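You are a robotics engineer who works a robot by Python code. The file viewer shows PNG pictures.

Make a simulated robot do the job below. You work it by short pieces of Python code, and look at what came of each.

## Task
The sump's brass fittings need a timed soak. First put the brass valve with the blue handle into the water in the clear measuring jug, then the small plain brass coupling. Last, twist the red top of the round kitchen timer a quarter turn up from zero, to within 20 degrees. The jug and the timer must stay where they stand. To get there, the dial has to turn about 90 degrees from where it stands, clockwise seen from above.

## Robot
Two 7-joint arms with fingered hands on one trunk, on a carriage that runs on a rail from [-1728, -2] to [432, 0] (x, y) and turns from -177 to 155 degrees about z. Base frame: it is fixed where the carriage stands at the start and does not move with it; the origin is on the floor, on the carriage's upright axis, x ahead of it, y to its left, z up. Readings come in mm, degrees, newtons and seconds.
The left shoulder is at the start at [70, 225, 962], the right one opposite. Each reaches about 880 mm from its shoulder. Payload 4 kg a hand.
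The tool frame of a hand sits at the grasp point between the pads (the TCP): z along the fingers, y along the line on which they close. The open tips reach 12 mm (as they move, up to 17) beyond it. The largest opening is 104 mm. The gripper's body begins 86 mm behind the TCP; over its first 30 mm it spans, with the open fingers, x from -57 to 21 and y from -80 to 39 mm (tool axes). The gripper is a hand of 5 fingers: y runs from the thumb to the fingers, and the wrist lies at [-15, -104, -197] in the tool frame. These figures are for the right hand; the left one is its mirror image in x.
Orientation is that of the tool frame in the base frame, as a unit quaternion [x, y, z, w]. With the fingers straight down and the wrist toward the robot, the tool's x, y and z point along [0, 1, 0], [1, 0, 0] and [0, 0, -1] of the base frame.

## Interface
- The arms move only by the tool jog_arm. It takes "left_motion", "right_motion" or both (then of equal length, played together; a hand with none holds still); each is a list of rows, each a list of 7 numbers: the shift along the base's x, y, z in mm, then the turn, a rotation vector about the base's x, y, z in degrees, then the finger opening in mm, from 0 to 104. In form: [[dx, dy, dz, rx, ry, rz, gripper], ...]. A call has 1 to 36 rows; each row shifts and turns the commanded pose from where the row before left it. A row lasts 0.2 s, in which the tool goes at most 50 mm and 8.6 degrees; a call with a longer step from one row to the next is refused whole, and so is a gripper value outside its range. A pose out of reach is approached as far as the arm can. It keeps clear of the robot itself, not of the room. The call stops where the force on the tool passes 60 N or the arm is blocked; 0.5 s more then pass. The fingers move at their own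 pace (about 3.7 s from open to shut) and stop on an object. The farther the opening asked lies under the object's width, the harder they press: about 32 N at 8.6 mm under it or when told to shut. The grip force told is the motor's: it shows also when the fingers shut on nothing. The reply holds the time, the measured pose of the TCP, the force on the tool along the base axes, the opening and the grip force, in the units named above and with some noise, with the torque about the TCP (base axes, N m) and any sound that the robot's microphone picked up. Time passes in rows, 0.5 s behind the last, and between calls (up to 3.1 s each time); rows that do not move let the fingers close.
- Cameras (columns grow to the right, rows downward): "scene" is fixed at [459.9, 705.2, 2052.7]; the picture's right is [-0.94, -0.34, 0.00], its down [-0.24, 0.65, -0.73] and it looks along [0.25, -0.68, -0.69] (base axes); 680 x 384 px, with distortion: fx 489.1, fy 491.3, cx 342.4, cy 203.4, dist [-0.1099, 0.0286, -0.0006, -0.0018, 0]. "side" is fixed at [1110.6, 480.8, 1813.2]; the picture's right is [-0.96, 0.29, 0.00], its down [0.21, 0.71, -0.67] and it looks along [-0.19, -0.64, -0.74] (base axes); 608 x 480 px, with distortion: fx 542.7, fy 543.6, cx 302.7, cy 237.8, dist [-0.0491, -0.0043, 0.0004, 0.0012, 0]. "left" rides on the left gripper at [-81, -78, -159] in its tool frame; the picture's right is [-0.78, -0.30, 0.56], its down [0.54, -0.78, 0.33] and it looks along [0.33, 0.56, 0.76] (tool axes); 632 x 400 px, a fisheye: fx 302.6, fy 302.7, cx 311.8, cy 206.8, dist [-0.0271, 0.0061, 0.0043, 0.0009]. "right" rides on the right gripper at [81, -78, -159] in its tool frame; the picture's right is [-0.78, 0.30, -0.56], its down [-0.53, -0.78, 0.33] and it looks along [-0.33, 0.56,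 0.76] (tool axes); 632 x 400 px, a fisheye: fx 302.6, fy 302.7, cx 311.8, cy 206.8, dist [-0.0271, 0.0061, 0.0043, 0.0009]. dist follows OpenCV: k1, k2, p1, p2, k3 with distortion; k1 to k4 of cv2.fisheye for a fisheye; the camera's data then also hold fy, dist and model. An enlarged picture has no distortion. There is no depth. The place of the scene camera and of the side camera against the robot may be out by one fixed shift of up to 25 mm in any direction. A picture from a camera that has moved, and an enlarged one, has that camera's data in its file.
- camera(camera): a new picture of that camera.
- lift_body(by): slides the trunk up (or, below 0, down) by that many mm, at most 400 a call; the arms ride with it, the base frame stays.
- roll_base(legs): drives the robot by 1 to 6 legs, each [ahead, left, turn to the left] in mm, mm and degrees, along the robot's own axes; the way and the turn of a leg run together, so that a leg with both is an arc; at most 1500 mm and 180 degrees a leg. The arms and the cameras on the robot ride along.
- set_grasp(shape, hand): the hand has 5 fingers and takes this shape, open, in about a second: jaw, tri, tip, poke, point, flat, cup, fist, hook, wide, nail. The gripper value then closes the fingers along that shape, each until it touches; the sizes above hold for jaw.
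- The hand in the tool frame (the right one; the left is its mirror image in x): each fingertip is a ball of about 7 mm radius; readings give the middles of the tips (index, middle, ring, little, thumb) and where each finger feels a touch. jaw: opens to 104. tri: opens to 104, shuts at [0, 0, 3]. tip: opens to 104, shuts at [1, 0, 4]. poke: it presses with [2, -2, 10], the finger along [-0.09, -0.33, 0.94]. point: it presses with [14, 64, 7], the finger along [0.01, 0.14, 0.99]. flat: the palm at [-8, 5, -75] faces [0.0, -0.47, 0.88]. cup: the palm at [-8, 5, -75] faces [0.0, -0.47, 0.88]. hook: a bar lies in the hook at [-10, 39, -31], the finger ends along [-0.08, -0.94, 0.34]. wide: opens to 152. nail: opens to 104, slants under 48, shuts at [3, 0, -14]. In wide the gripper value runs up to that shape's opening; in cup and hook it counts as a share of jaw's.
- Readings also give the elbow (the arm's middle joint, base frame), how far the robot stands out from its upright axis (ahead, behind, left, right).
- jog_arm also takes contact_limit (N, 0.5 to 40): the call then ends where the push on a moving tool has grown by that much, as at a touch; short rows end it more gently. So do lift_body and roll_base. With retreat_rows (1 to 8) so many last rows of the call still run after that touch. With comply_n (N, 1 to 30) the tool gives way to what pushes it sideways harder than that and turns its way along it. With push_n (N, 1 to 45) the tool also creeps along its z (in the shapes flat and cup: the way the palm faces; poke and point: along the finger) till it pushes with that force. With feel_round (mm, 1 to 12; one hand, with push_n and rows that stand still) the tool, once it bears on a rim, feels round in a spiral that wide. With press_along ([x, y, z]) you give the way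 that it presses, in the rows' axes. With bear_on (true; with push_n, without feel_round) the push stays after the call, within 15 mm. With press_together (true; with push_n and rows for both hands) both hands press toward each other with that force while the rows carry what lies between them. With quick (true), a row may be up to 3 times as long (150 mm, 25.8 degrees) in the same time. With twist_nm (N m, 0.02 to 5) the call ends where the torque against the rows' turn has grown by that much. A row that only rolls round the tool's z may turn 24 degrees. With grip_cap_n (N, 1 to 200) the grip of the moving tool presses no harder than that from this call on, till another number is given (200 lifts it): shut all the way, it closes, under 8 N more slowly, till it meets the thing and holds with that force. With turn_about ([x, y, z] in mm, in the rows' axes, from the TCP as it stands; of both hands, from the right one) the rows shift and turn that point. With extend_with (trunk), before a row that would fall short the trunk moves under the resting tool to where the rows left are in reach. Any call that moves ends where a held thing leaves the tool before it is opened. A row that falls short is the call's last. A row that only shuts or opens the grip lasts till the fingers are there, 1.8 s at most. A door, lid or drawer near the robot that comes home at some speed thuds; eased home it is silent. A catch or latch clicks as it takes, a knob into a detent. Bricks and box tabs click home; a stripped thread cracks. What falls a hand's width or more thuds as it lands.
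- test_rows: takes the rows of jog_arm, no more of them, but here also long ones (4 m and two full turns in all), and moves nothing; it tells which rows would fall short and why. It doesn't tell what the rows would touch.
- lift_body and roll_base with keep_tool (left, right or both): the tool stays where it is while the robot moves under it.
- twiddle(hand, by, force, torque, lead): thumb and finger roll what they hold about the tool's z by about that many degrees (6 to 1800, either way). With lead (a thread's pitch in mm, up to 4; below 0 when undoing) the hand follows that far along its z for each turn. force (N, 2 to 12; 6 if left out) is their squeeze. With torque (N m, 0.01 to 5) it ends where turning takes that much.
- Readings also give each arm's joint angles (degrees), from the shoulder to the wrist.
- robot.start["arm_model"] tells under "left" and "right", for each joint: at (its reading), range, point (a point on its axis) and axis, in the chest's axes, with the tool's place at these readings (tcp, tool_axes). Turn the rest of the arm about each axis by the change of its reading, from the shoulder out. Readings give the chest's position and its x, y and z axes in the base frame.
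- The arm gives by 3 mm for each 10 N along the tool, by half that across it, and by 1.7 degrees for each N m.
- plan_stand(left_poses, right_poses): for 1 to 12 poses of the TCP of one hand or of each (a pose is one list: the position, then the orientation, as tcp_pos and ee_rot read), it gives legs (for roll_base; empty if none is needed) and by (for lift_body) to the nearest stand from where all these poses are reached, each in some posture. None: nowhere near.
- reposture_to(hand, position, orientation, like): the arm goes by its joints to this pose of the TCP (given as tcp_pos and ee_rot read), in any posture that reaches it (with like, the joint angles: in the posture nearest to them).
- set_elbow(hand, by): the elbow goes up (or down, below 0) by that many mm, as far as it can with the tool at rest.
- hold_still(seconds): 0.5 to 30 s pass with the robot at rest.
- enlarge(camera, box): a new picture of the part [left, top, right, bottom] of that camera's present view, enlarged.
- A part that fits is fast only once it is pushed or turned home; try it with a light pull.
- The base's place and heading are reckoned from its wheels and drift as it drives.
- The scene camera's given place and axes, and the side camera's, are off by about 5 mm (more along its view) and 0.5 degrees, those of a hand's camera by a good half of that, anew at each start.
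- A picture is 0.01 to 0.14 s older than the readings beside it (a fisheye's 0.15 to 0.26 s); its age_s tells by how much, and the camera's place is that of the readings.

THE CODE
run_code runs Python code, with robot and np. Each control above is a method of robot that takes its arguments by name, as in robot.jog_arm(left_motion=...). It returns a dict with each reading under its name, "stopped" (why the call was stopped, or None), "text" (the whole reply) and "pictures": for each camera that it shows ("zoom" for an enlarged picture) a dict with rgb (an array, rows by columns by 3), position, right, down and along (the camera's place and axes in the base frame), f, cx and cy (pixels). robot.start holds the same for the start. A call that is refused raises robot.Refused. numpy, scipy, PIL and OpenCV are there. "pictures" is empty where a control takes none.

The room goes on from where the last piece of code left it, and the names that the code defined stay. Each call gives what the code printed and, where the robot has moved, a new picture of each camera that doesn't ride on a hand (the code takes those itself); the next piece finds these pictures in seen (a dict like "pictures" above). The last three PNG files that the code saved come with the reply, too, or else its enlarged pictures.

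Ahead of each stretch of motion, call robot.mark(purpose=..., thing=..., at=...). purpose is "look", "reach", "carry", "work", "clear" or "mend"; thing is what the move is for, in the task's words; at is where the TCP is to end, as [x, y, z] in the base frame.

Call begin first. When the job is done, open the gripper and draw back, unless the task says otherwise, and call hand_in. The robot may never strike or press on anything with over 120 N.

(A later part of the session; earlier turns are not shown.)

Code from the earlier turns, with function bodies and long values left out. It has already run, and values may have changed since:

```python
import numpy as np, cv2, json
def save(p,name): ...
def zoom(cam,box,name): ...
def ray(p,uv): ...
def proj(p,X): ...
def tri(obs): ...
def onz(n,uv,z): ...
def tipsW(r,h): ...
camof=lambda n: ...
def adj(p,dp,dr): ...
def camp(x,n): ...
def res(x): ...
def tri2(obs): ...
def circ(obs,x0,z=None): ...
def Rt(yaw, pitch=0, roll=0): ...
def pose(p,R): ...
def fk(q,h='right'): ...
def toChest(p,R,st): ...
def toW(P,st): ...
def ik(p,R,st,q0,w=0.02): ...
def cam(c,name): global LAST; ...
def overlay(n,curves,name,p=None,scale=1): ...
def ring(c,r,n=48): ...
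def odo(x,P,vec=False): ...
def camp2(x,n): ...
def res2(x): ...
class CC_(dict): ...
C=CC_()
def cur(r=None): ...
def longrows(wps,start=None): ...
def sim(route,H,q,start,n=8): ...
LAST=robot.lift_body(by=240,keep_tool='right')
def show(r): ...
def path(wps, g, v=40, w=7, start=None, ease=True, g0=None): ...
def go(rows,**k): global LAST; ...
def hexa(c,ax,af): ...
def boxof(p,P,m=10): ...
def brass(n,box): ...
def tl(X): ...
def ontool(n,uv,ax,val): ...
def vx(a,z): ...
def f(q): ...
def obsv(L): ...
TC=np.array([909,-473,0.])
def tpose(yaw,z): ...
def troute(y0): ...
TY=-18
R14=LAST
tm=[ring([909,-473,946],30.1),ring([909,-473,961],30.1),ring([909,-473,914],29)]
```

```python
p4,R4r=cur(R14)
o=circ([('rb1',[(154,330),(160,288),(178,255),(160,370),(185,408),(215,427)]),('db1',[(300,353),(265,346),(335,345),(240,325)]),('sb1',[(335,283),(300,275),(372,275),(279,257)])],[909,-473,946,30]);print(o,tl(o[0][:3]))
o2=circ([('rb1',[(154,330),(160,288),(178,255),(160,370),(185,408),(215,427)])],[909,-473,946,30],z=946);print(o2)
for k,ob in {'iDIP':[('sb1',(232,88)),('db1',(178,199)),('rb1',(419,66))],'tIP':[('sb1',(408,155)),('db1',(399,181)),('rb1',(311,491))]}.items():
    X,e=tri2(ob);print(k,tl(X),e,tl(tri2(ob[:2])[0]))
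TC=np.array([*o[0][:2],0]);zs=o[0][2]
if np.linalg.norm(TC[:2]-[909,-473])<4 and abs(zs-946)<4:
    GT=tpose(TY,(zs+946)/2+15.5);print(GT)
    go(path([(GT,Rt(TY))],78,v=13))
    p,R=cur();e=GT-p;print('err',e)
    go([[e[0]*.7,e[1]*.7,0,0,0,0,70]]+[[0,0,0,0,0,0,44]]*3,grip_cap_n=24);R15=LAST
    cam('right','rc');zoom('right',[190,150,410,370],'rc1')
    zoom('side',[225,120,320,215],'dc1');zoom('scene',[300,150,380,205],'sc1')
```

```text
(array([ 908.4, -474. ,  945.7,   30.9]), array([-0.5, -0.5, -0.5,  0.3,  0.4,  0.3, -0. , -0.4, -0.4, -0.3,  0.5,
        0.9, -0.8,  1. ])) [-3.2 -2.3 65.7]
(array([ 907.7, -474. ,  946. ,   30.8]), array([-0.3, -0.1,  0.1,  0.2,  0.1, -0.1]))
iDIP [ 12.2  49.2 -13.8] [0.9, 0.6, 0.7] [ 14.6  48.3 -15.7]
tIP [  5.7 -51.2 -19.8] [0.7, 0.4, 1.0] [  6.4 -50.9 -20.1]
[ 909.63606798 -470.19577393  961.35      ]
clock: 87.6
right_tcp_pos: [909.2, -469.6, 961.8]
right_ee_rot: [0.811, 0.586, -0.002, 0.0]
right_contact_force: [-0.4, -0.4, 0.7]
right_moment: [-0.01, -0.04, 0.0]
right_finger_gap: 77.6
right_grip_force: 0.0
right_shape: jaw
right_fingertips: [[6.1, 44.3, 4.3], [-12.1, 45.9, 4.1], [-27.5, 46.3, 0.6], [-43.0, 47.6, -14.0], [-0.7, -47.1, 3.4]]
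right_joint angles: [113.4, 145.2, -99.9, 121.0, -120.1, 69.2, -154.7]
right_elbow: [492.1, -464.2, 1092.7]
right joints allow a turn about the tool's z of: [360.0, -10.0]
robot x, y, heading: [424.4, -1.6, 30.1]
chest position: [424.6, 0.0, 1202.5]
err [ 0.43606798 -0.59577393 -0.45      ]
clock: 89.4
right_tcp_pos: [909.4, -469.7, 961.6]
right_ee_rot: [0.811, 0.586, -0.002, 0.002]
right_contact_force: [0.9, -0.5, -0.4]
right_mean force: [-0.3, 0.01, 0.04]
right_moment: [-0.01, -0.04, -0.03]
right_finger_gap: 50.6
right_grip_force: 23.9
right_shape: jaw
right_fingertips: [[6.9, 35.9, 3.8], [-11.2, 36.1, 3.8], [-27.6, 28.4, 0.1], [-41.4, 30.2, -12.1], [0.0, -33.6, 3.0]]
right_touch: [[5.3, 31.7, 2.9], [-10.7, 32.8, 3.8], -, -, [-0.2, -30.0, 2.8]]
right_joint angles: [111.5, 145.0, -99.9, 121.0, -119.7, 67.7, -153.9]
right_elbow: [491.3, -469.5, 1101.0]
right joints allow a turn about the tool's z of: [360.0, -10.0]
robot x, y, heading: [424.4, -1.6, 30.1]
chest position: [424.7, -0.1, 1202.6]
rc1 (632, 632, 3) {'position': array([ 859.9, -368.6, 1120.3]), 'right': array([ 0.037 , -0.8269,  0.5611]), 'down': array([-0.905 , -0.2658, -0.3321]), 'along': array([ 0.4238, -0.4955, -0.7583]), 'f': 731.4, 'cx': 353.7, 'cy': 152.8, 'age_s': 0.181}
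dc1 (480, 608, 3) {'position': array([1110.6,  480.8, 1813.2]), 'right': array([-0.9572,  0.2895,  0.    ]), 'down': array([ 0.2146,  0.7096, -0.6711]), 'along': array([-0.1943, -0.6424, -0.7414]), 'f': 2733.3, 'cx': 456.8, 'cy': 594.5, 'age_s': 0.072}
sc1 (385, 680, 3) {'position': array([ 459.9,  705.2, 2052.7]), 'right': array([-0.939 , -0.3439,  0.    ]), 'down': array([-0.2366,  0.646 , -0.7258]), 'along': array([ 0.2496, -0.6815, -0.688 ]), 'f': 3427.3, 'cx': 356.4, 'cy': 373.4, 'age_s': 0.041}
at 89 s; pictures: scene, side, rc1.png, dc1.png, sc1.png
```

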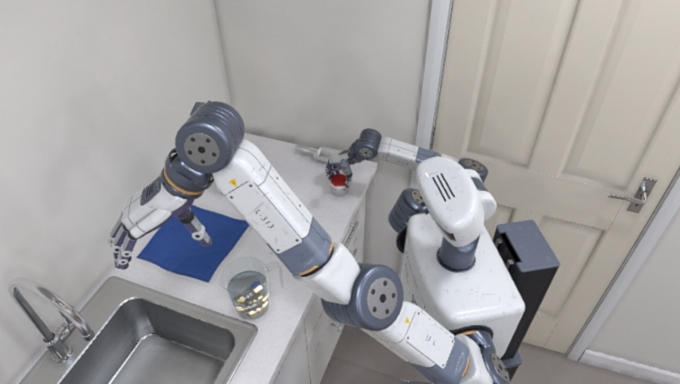

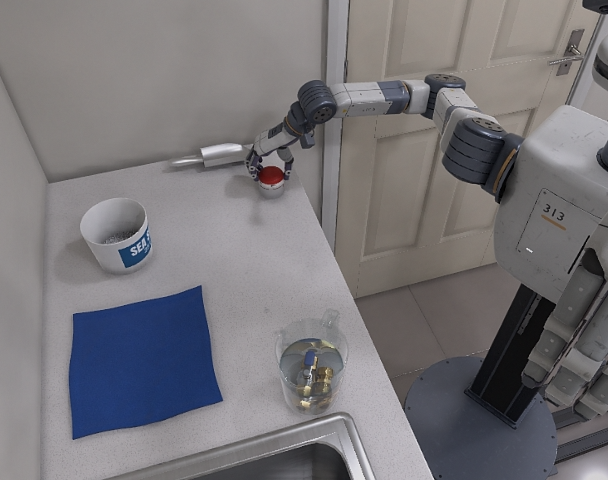

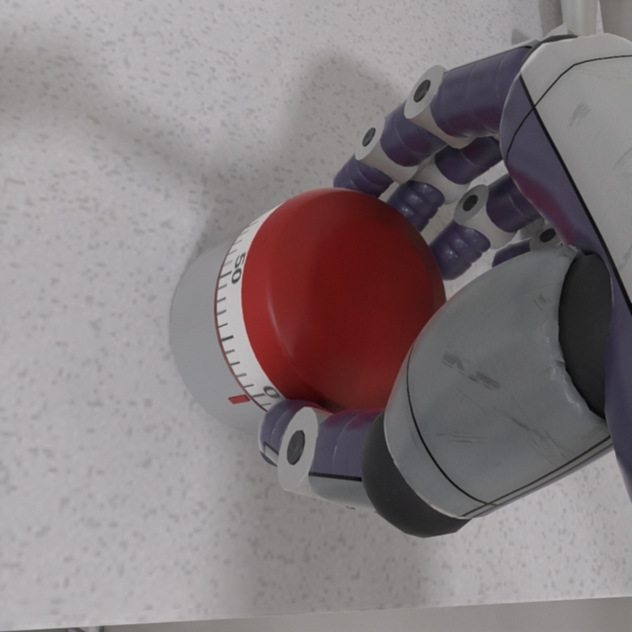

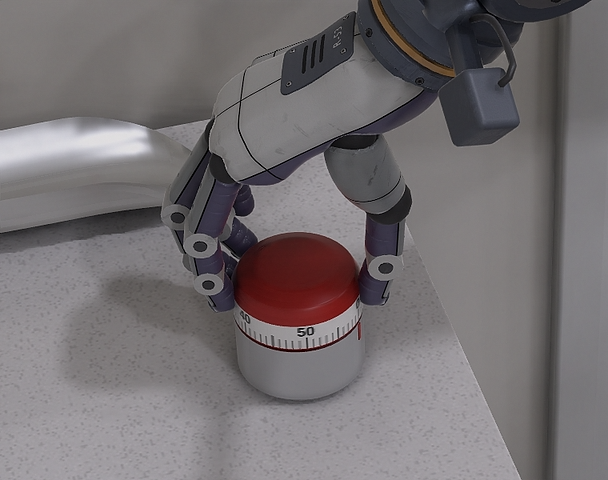

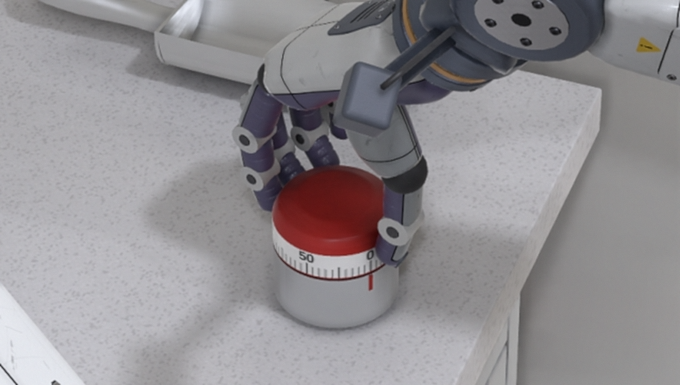

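```python
p,R=cur();cT=np.array([-2.8,1.5,0])
robot.mark(purpose='work',thing='red top of the round kitchen timer',at=(p+R.apply(cT)-Rt(TY-90).apply(cT)).tolist())
rows=[[0,0,0,0,0,0,44]]*3+[[0,0,0,0,0,-a,44] for a in(2,4,6,6)]
go(rows,push_n=10,bear_on=True,turn_about=R.apply(cT).tolist())
cam('right','rd');zoom('right',[190,150,410,370],'rd1')
zoom('side',[225,120,320,215],'dd1');zoom('scene',[300,150,380,205],'sd1')
```

```text
clock: 91.2
right_tcp_pos: [910.5, -469.1, 960.7]
right_ee_rot: [0.89, 0.455, 0.0, 0.002]
right_contact_force: [0.3, 1.5, 10.0]
right_still pressing with: 10
right_moment: [-0.07, -0.03, 0.03]
right_finger_gap: 50.7
right_grip_force: 24.4
right_shape: jaw
right_fingertips: [[6.9, 35.9, 3.8], [-11.2, 36.1, 3.8], [-27.6, 28.4, 0.1], [-41.4, 30.2, -12.1], [-0.2, -33.8, 3.0]]
right_touch: [[5.5, 32.3, 4.0], [-10.7, 30.8, 4.4], -, -, [-1.6, -29.9, 3.3]]
right_joint angles: [112.1, 142.2, -102.5, 124.3, -131.5, 76.1, -130.6]
right_elbow: [506.2, -469.3, 1101.0]
right joints allow a turn about the tool's z of: [360.0, -30.0]
robot x, y, heading: [424.4, -1.6, 30.1]
chest position: [423.6, 1.6, 1202.0]
rd1 (632, 632, 3) {'position': array([ 893.5, -358. , 1120.8]), 'right': array([-0.2162, -0.8011,  0.5582]), 'down': array([-0.9426,  0.0221, -0.3333]), 'along': array([ 0.2546, -0.5982, -0.7598]), 'f': 731.4, 'cx': 353.7, 'cy': 152.8, 'age_s': 0.175}
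dd1 (480, 608, 3) {'position': array([1110.6,  480.8, 1813.2]), 'right': array([-0.9572,  0.2895,  0.    ]), 'down': array([ 0.2146,  0.7096, -0.6711]), 'along': array([-0.1943, -0.6424, -0.7414]), 'f': 2733.3, 'cx': 456.8, 'cy': 594.5, 'age_s': 0.066}
sd1 (385, 680, 3) {'position': array([ 459.9,  705.2, 2052.7]), 'right': array([-0.939 , -0.3439,  0.    ]), 'down': array([-0.2366,  0.646 , -0.7258]), 'along': array([ 0.2496, -0.6815, -0.688 ]), 'f': 3427.3, 'cx': 356.4, 'cy': 373.4, 'age_s': 0.102}
at 91 s; pictures: scene, side, rd1.png, dd1.png, sd1.png
```

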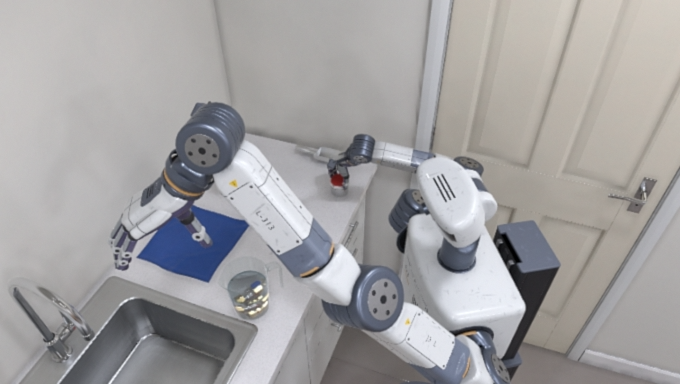

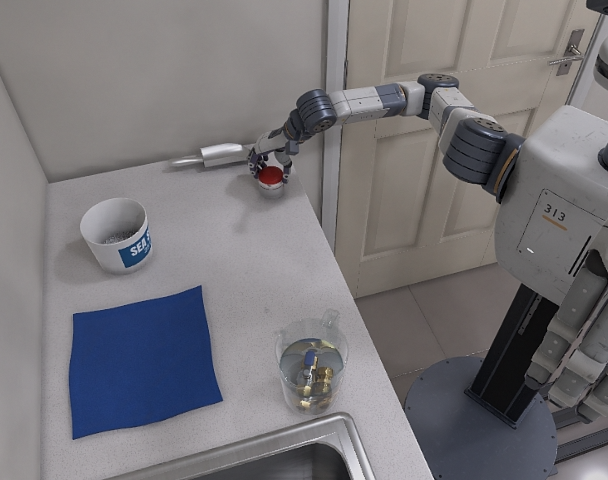

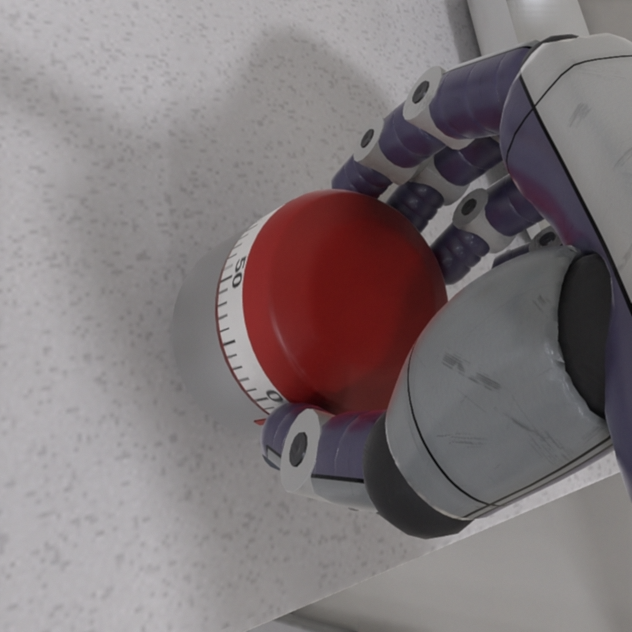

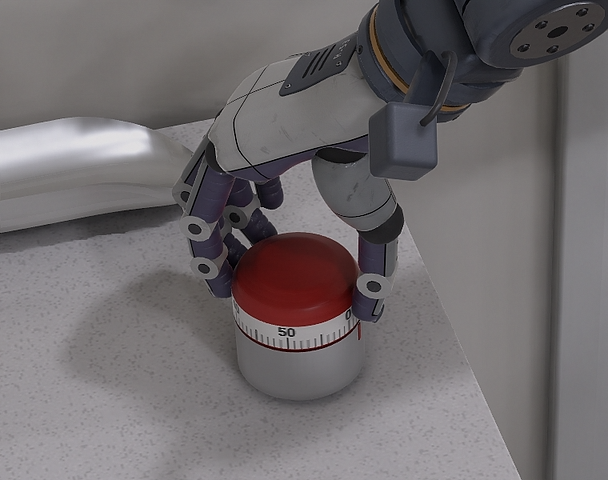

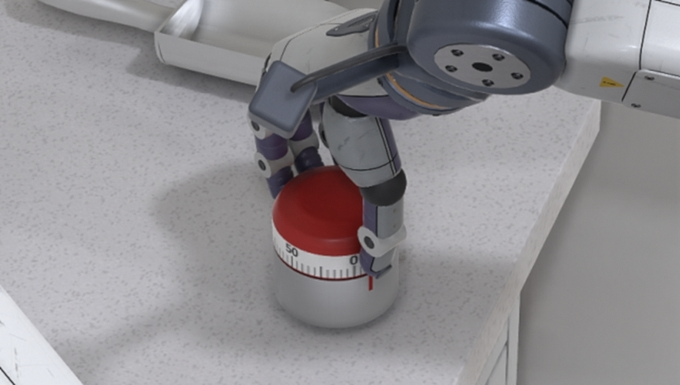

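```python
p,R=cur()
rows=[[0,0,0,0,0,-a,44] for a in(3,6,7,7,7,7,7,7,7,7,6,3.5)]
t=robot.test_rows(right_motion=rows)['text'];print(t)
if t.startswith('every'):
    go(rows,push_n=10,turn_about=R.apply(cT).tolist())
    zoom('side',[225,120,320,215],'de1');zoom('scene',[310,160,370,200],'se1')
```

```text
every row is in reach
right fingertips at the last pose, as now bent (base frame): [[904.0, -506.0, 952.0], [887.0, -500.0, 952.0], [874.0, -488.0, 956.0], [860.0, -483.0, 968.0], [922.0, -438.0, 953.0]]
clock: 94.1
right_tcp_pos: [911.1, -470.6, 960.3]
right_ee_rot: [0.984, -0.178, 0.002, 0.001]
right_contact_force: [-0.2, 0.6, 9.9]
right_moment: [-0.03, 0.05, 0.01]
right_finger_gap: 50.7
right_grip_force: 24.1
right_shape: jaw
right_fingertips: [[5.7, 35.0, 3.2], [-11.0, 35.0, 4.1], [-27.6, 28.4, 0.1], [-41.4, 30.2, -12.1], [-0.2, -33.8, 3.0]]
right_touch: [[4.9, 31.1, 4.1], [-10.7, 31.5, 3.8], -, -, [-1.2, -29.0, 3.1]]
right_joint angles: [107.5, 117.3, -107.9, 112.5, -125.6, 116.8, -49.8]
right_elbow: [637.4, -493.2, 1155.2]
right joints allow a turn about the tool's z of: [320.0, -100.0]
robot x, y, heading: [424.4, -1.6, 30.1]
chest position: [423.3, 1.5, 1202.0]
de1 (480, 608, 3) {'position': array([1110.6,  480.8, 1813.2]), 'right': array([-0.9572,  0.2895,  0.    ]), 'down': array([ 0.2146,  0.7096, -0.6711]), 'along': array([-0.1943, -0.6424, -0.7414]), 'f': 2733.3, 'cx': 456.8, 'cy': 594.5, 'age_s': 0.04}
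se1 (385, 680, 3) {'position': array([ 459.9,  705.2, 2052.7]), 'right': array([-0.939 , -0.3439,  0.    ]), 'down': array([-0.2366,  0.646 , -0.7258]), 'along': array([ 0.2496, -0.6815, -0.688 ]), 'f': 4717.4, 'cx': 362.6, 'cy': 417.1, 'age_s': 0.076}
at 94 s; pictures: scene, side, de1.png, se1.png
```

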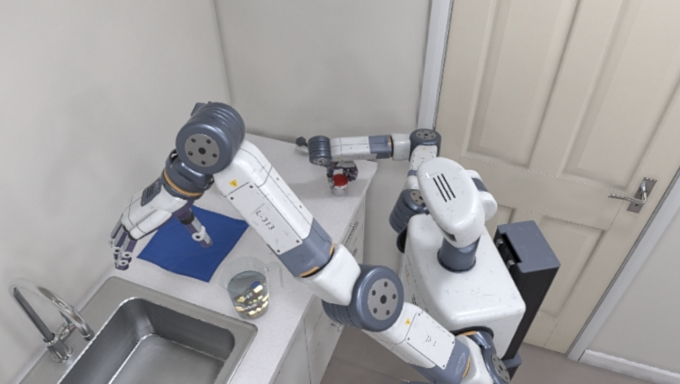

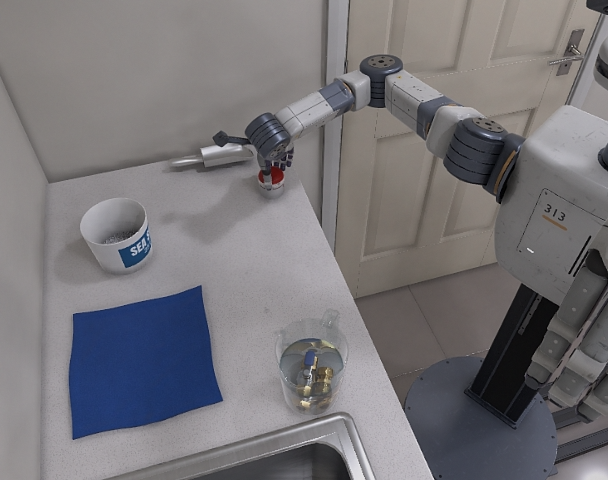

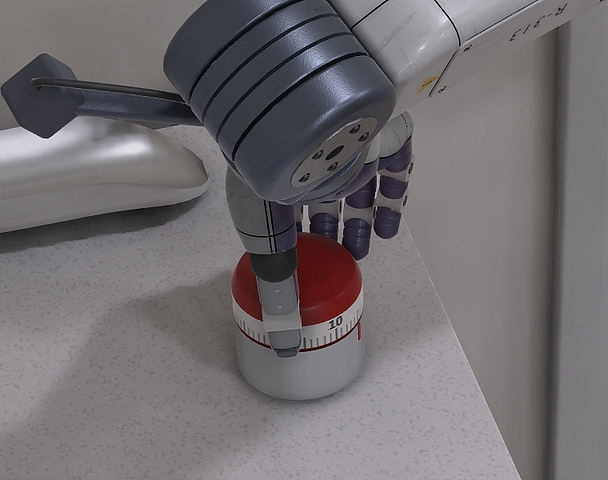

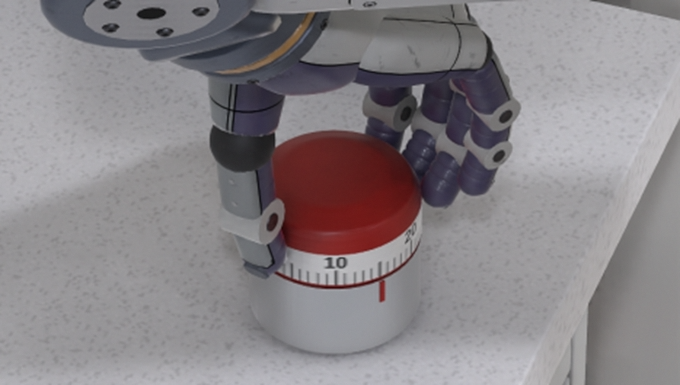

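```python
p,R=cur()
END=np.array([880,-400,1100.])
rows=[[0,0,2.5,0,0,0,44],[0,0,0,0,0,0,82]]+path([(p+[0,0,35],Rt(-103)),(p+[-5,12,75],Rt(-88)),(END,Rt(-60))],90,v=24,w=7)
t=robot.test_rows(right_motion=rows)['text'];print(len(rows),t)
if t.startswith('every'):
    robot.mark(purpose='clear',thing='red top of the round kitchen timer',at=END.tolist())
    go(rows)
    zoom('scene',[315,165,365,200],'sf1');zoom('side',[255,295,385,425],'df1');zoom('scene',[205,245,305,325],'sf2')
```

```text
12 every row is in reach
right fingertips at the last pose, as now bent (base frame): [[904.0, -429.0, 1094.0], [889.0, -438.0, 1094.0], [873.0, -441.0, 1098.0], [860.0, -449.0, 1110.0], [865.0, -373.0, 1095.0]]
clock: 97.5
right_tcp_pos: [880.9, -401.6, 1097.7]
right_ee_rot: [0.967, 0.256, -0.003, 0.0]
right_contact_force: [-0.2, -0.3, 0.0]
right_moment: [0.02, 0.0, -0.04]
right_finger_gap: 89.6
right_grip_force: 0.0
right_shape: jaw
right_fingertips: [[6.2, 51.6, 4.3], [-10.7, 52.3, 3.9], [-27.5, 52.5, -0.9], [-42.2, 51.4, -16.0], [-1.1, -52.9, 3.3]]
right_joint angles: [77.1, 132.2, -63.5, 135.6, -109.0, 98.5, -88.1]
right_elbow: [549.0, -492.5, 1257.4]
right joints allow a turn about the tool's z of: [280.0, -60.0]
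robot x, y, heading: [424.4, -1.6, 30.1]
chest position: [426.0, 0.9, 1202.9]
sf1 (385, 680, 3) {'position': array([ 459.9,  705.2, 2052.7]), 'right': array([-0.939 , -0.3439,  0.    ]), 'down': array([-0.2366,  0.646 , -0.7258]), 'along': array([ 0.2496, -0.6815, -0.688 ]), 'f': 5389.6, 'cx': 366.4, 'cy': 421.7, 'age_s': 0.065}
df1 (480, 608, 3) {'position': array([1110.6,  480.8, 1813.2]), 'right': array([-0.9572,  0.2895,  0.    ]), 'down': array([ 0.2146,  0.7096, -0.6711]), 'along': array([-0.1943, -0.6424, -0.7414]), 'f': 1988.6, 'cx': 240.5, 'cy': -209.4, 'age_s': 0.096}
sf2 (385, 680, 3) {'position': array([ 459.9,  705.2, 2052.7]), 'right': array([-0.939 , -0.3439,  0.    ]), 'down': array([-0.2366,  0.646 , -0.7258]), 'along': array([ 0.2496, -0.6815, -0.688 ]), 'f': 2311.5, 'cx': 757.5, 'cy': -196.0, 'age_s': 0.065}
at 97 s; pictures: scene, side, sf1.png, df1.png, sf2.png
```

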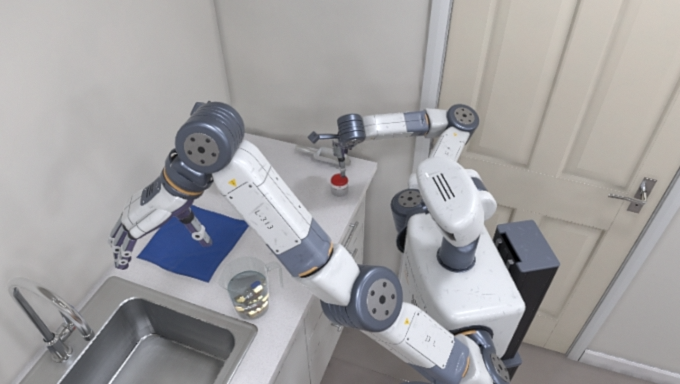

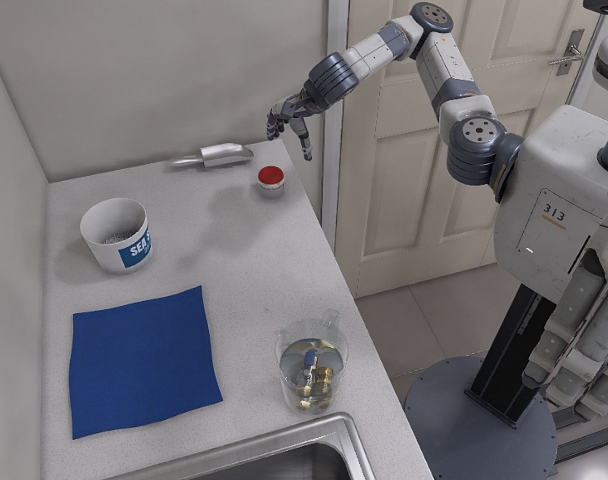

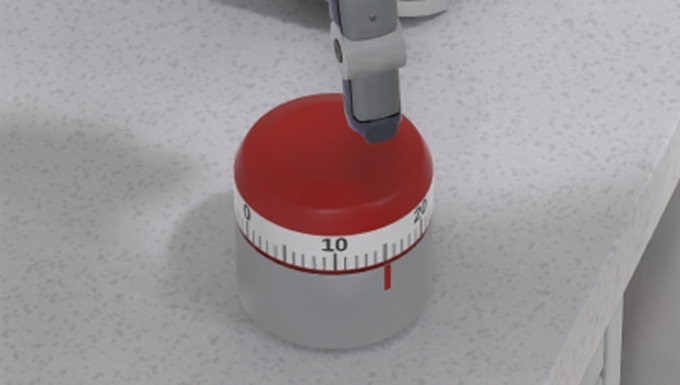

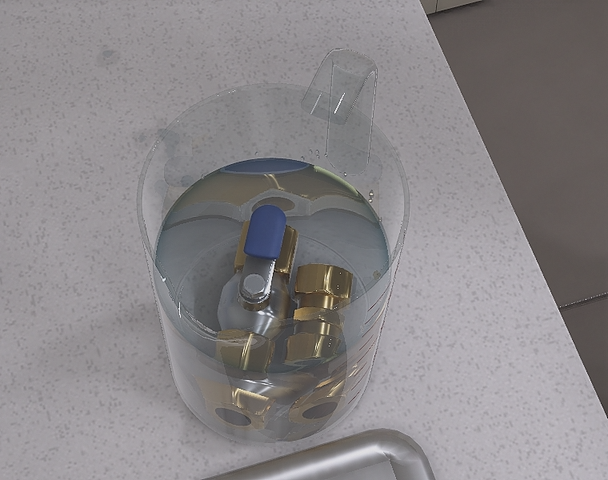

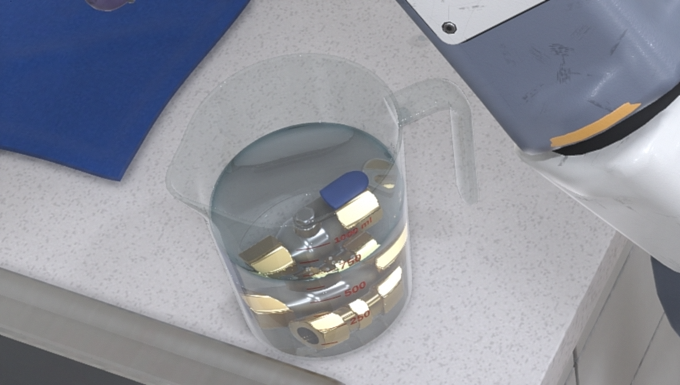

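Request:
hand_in()

```text
Handed in.
```

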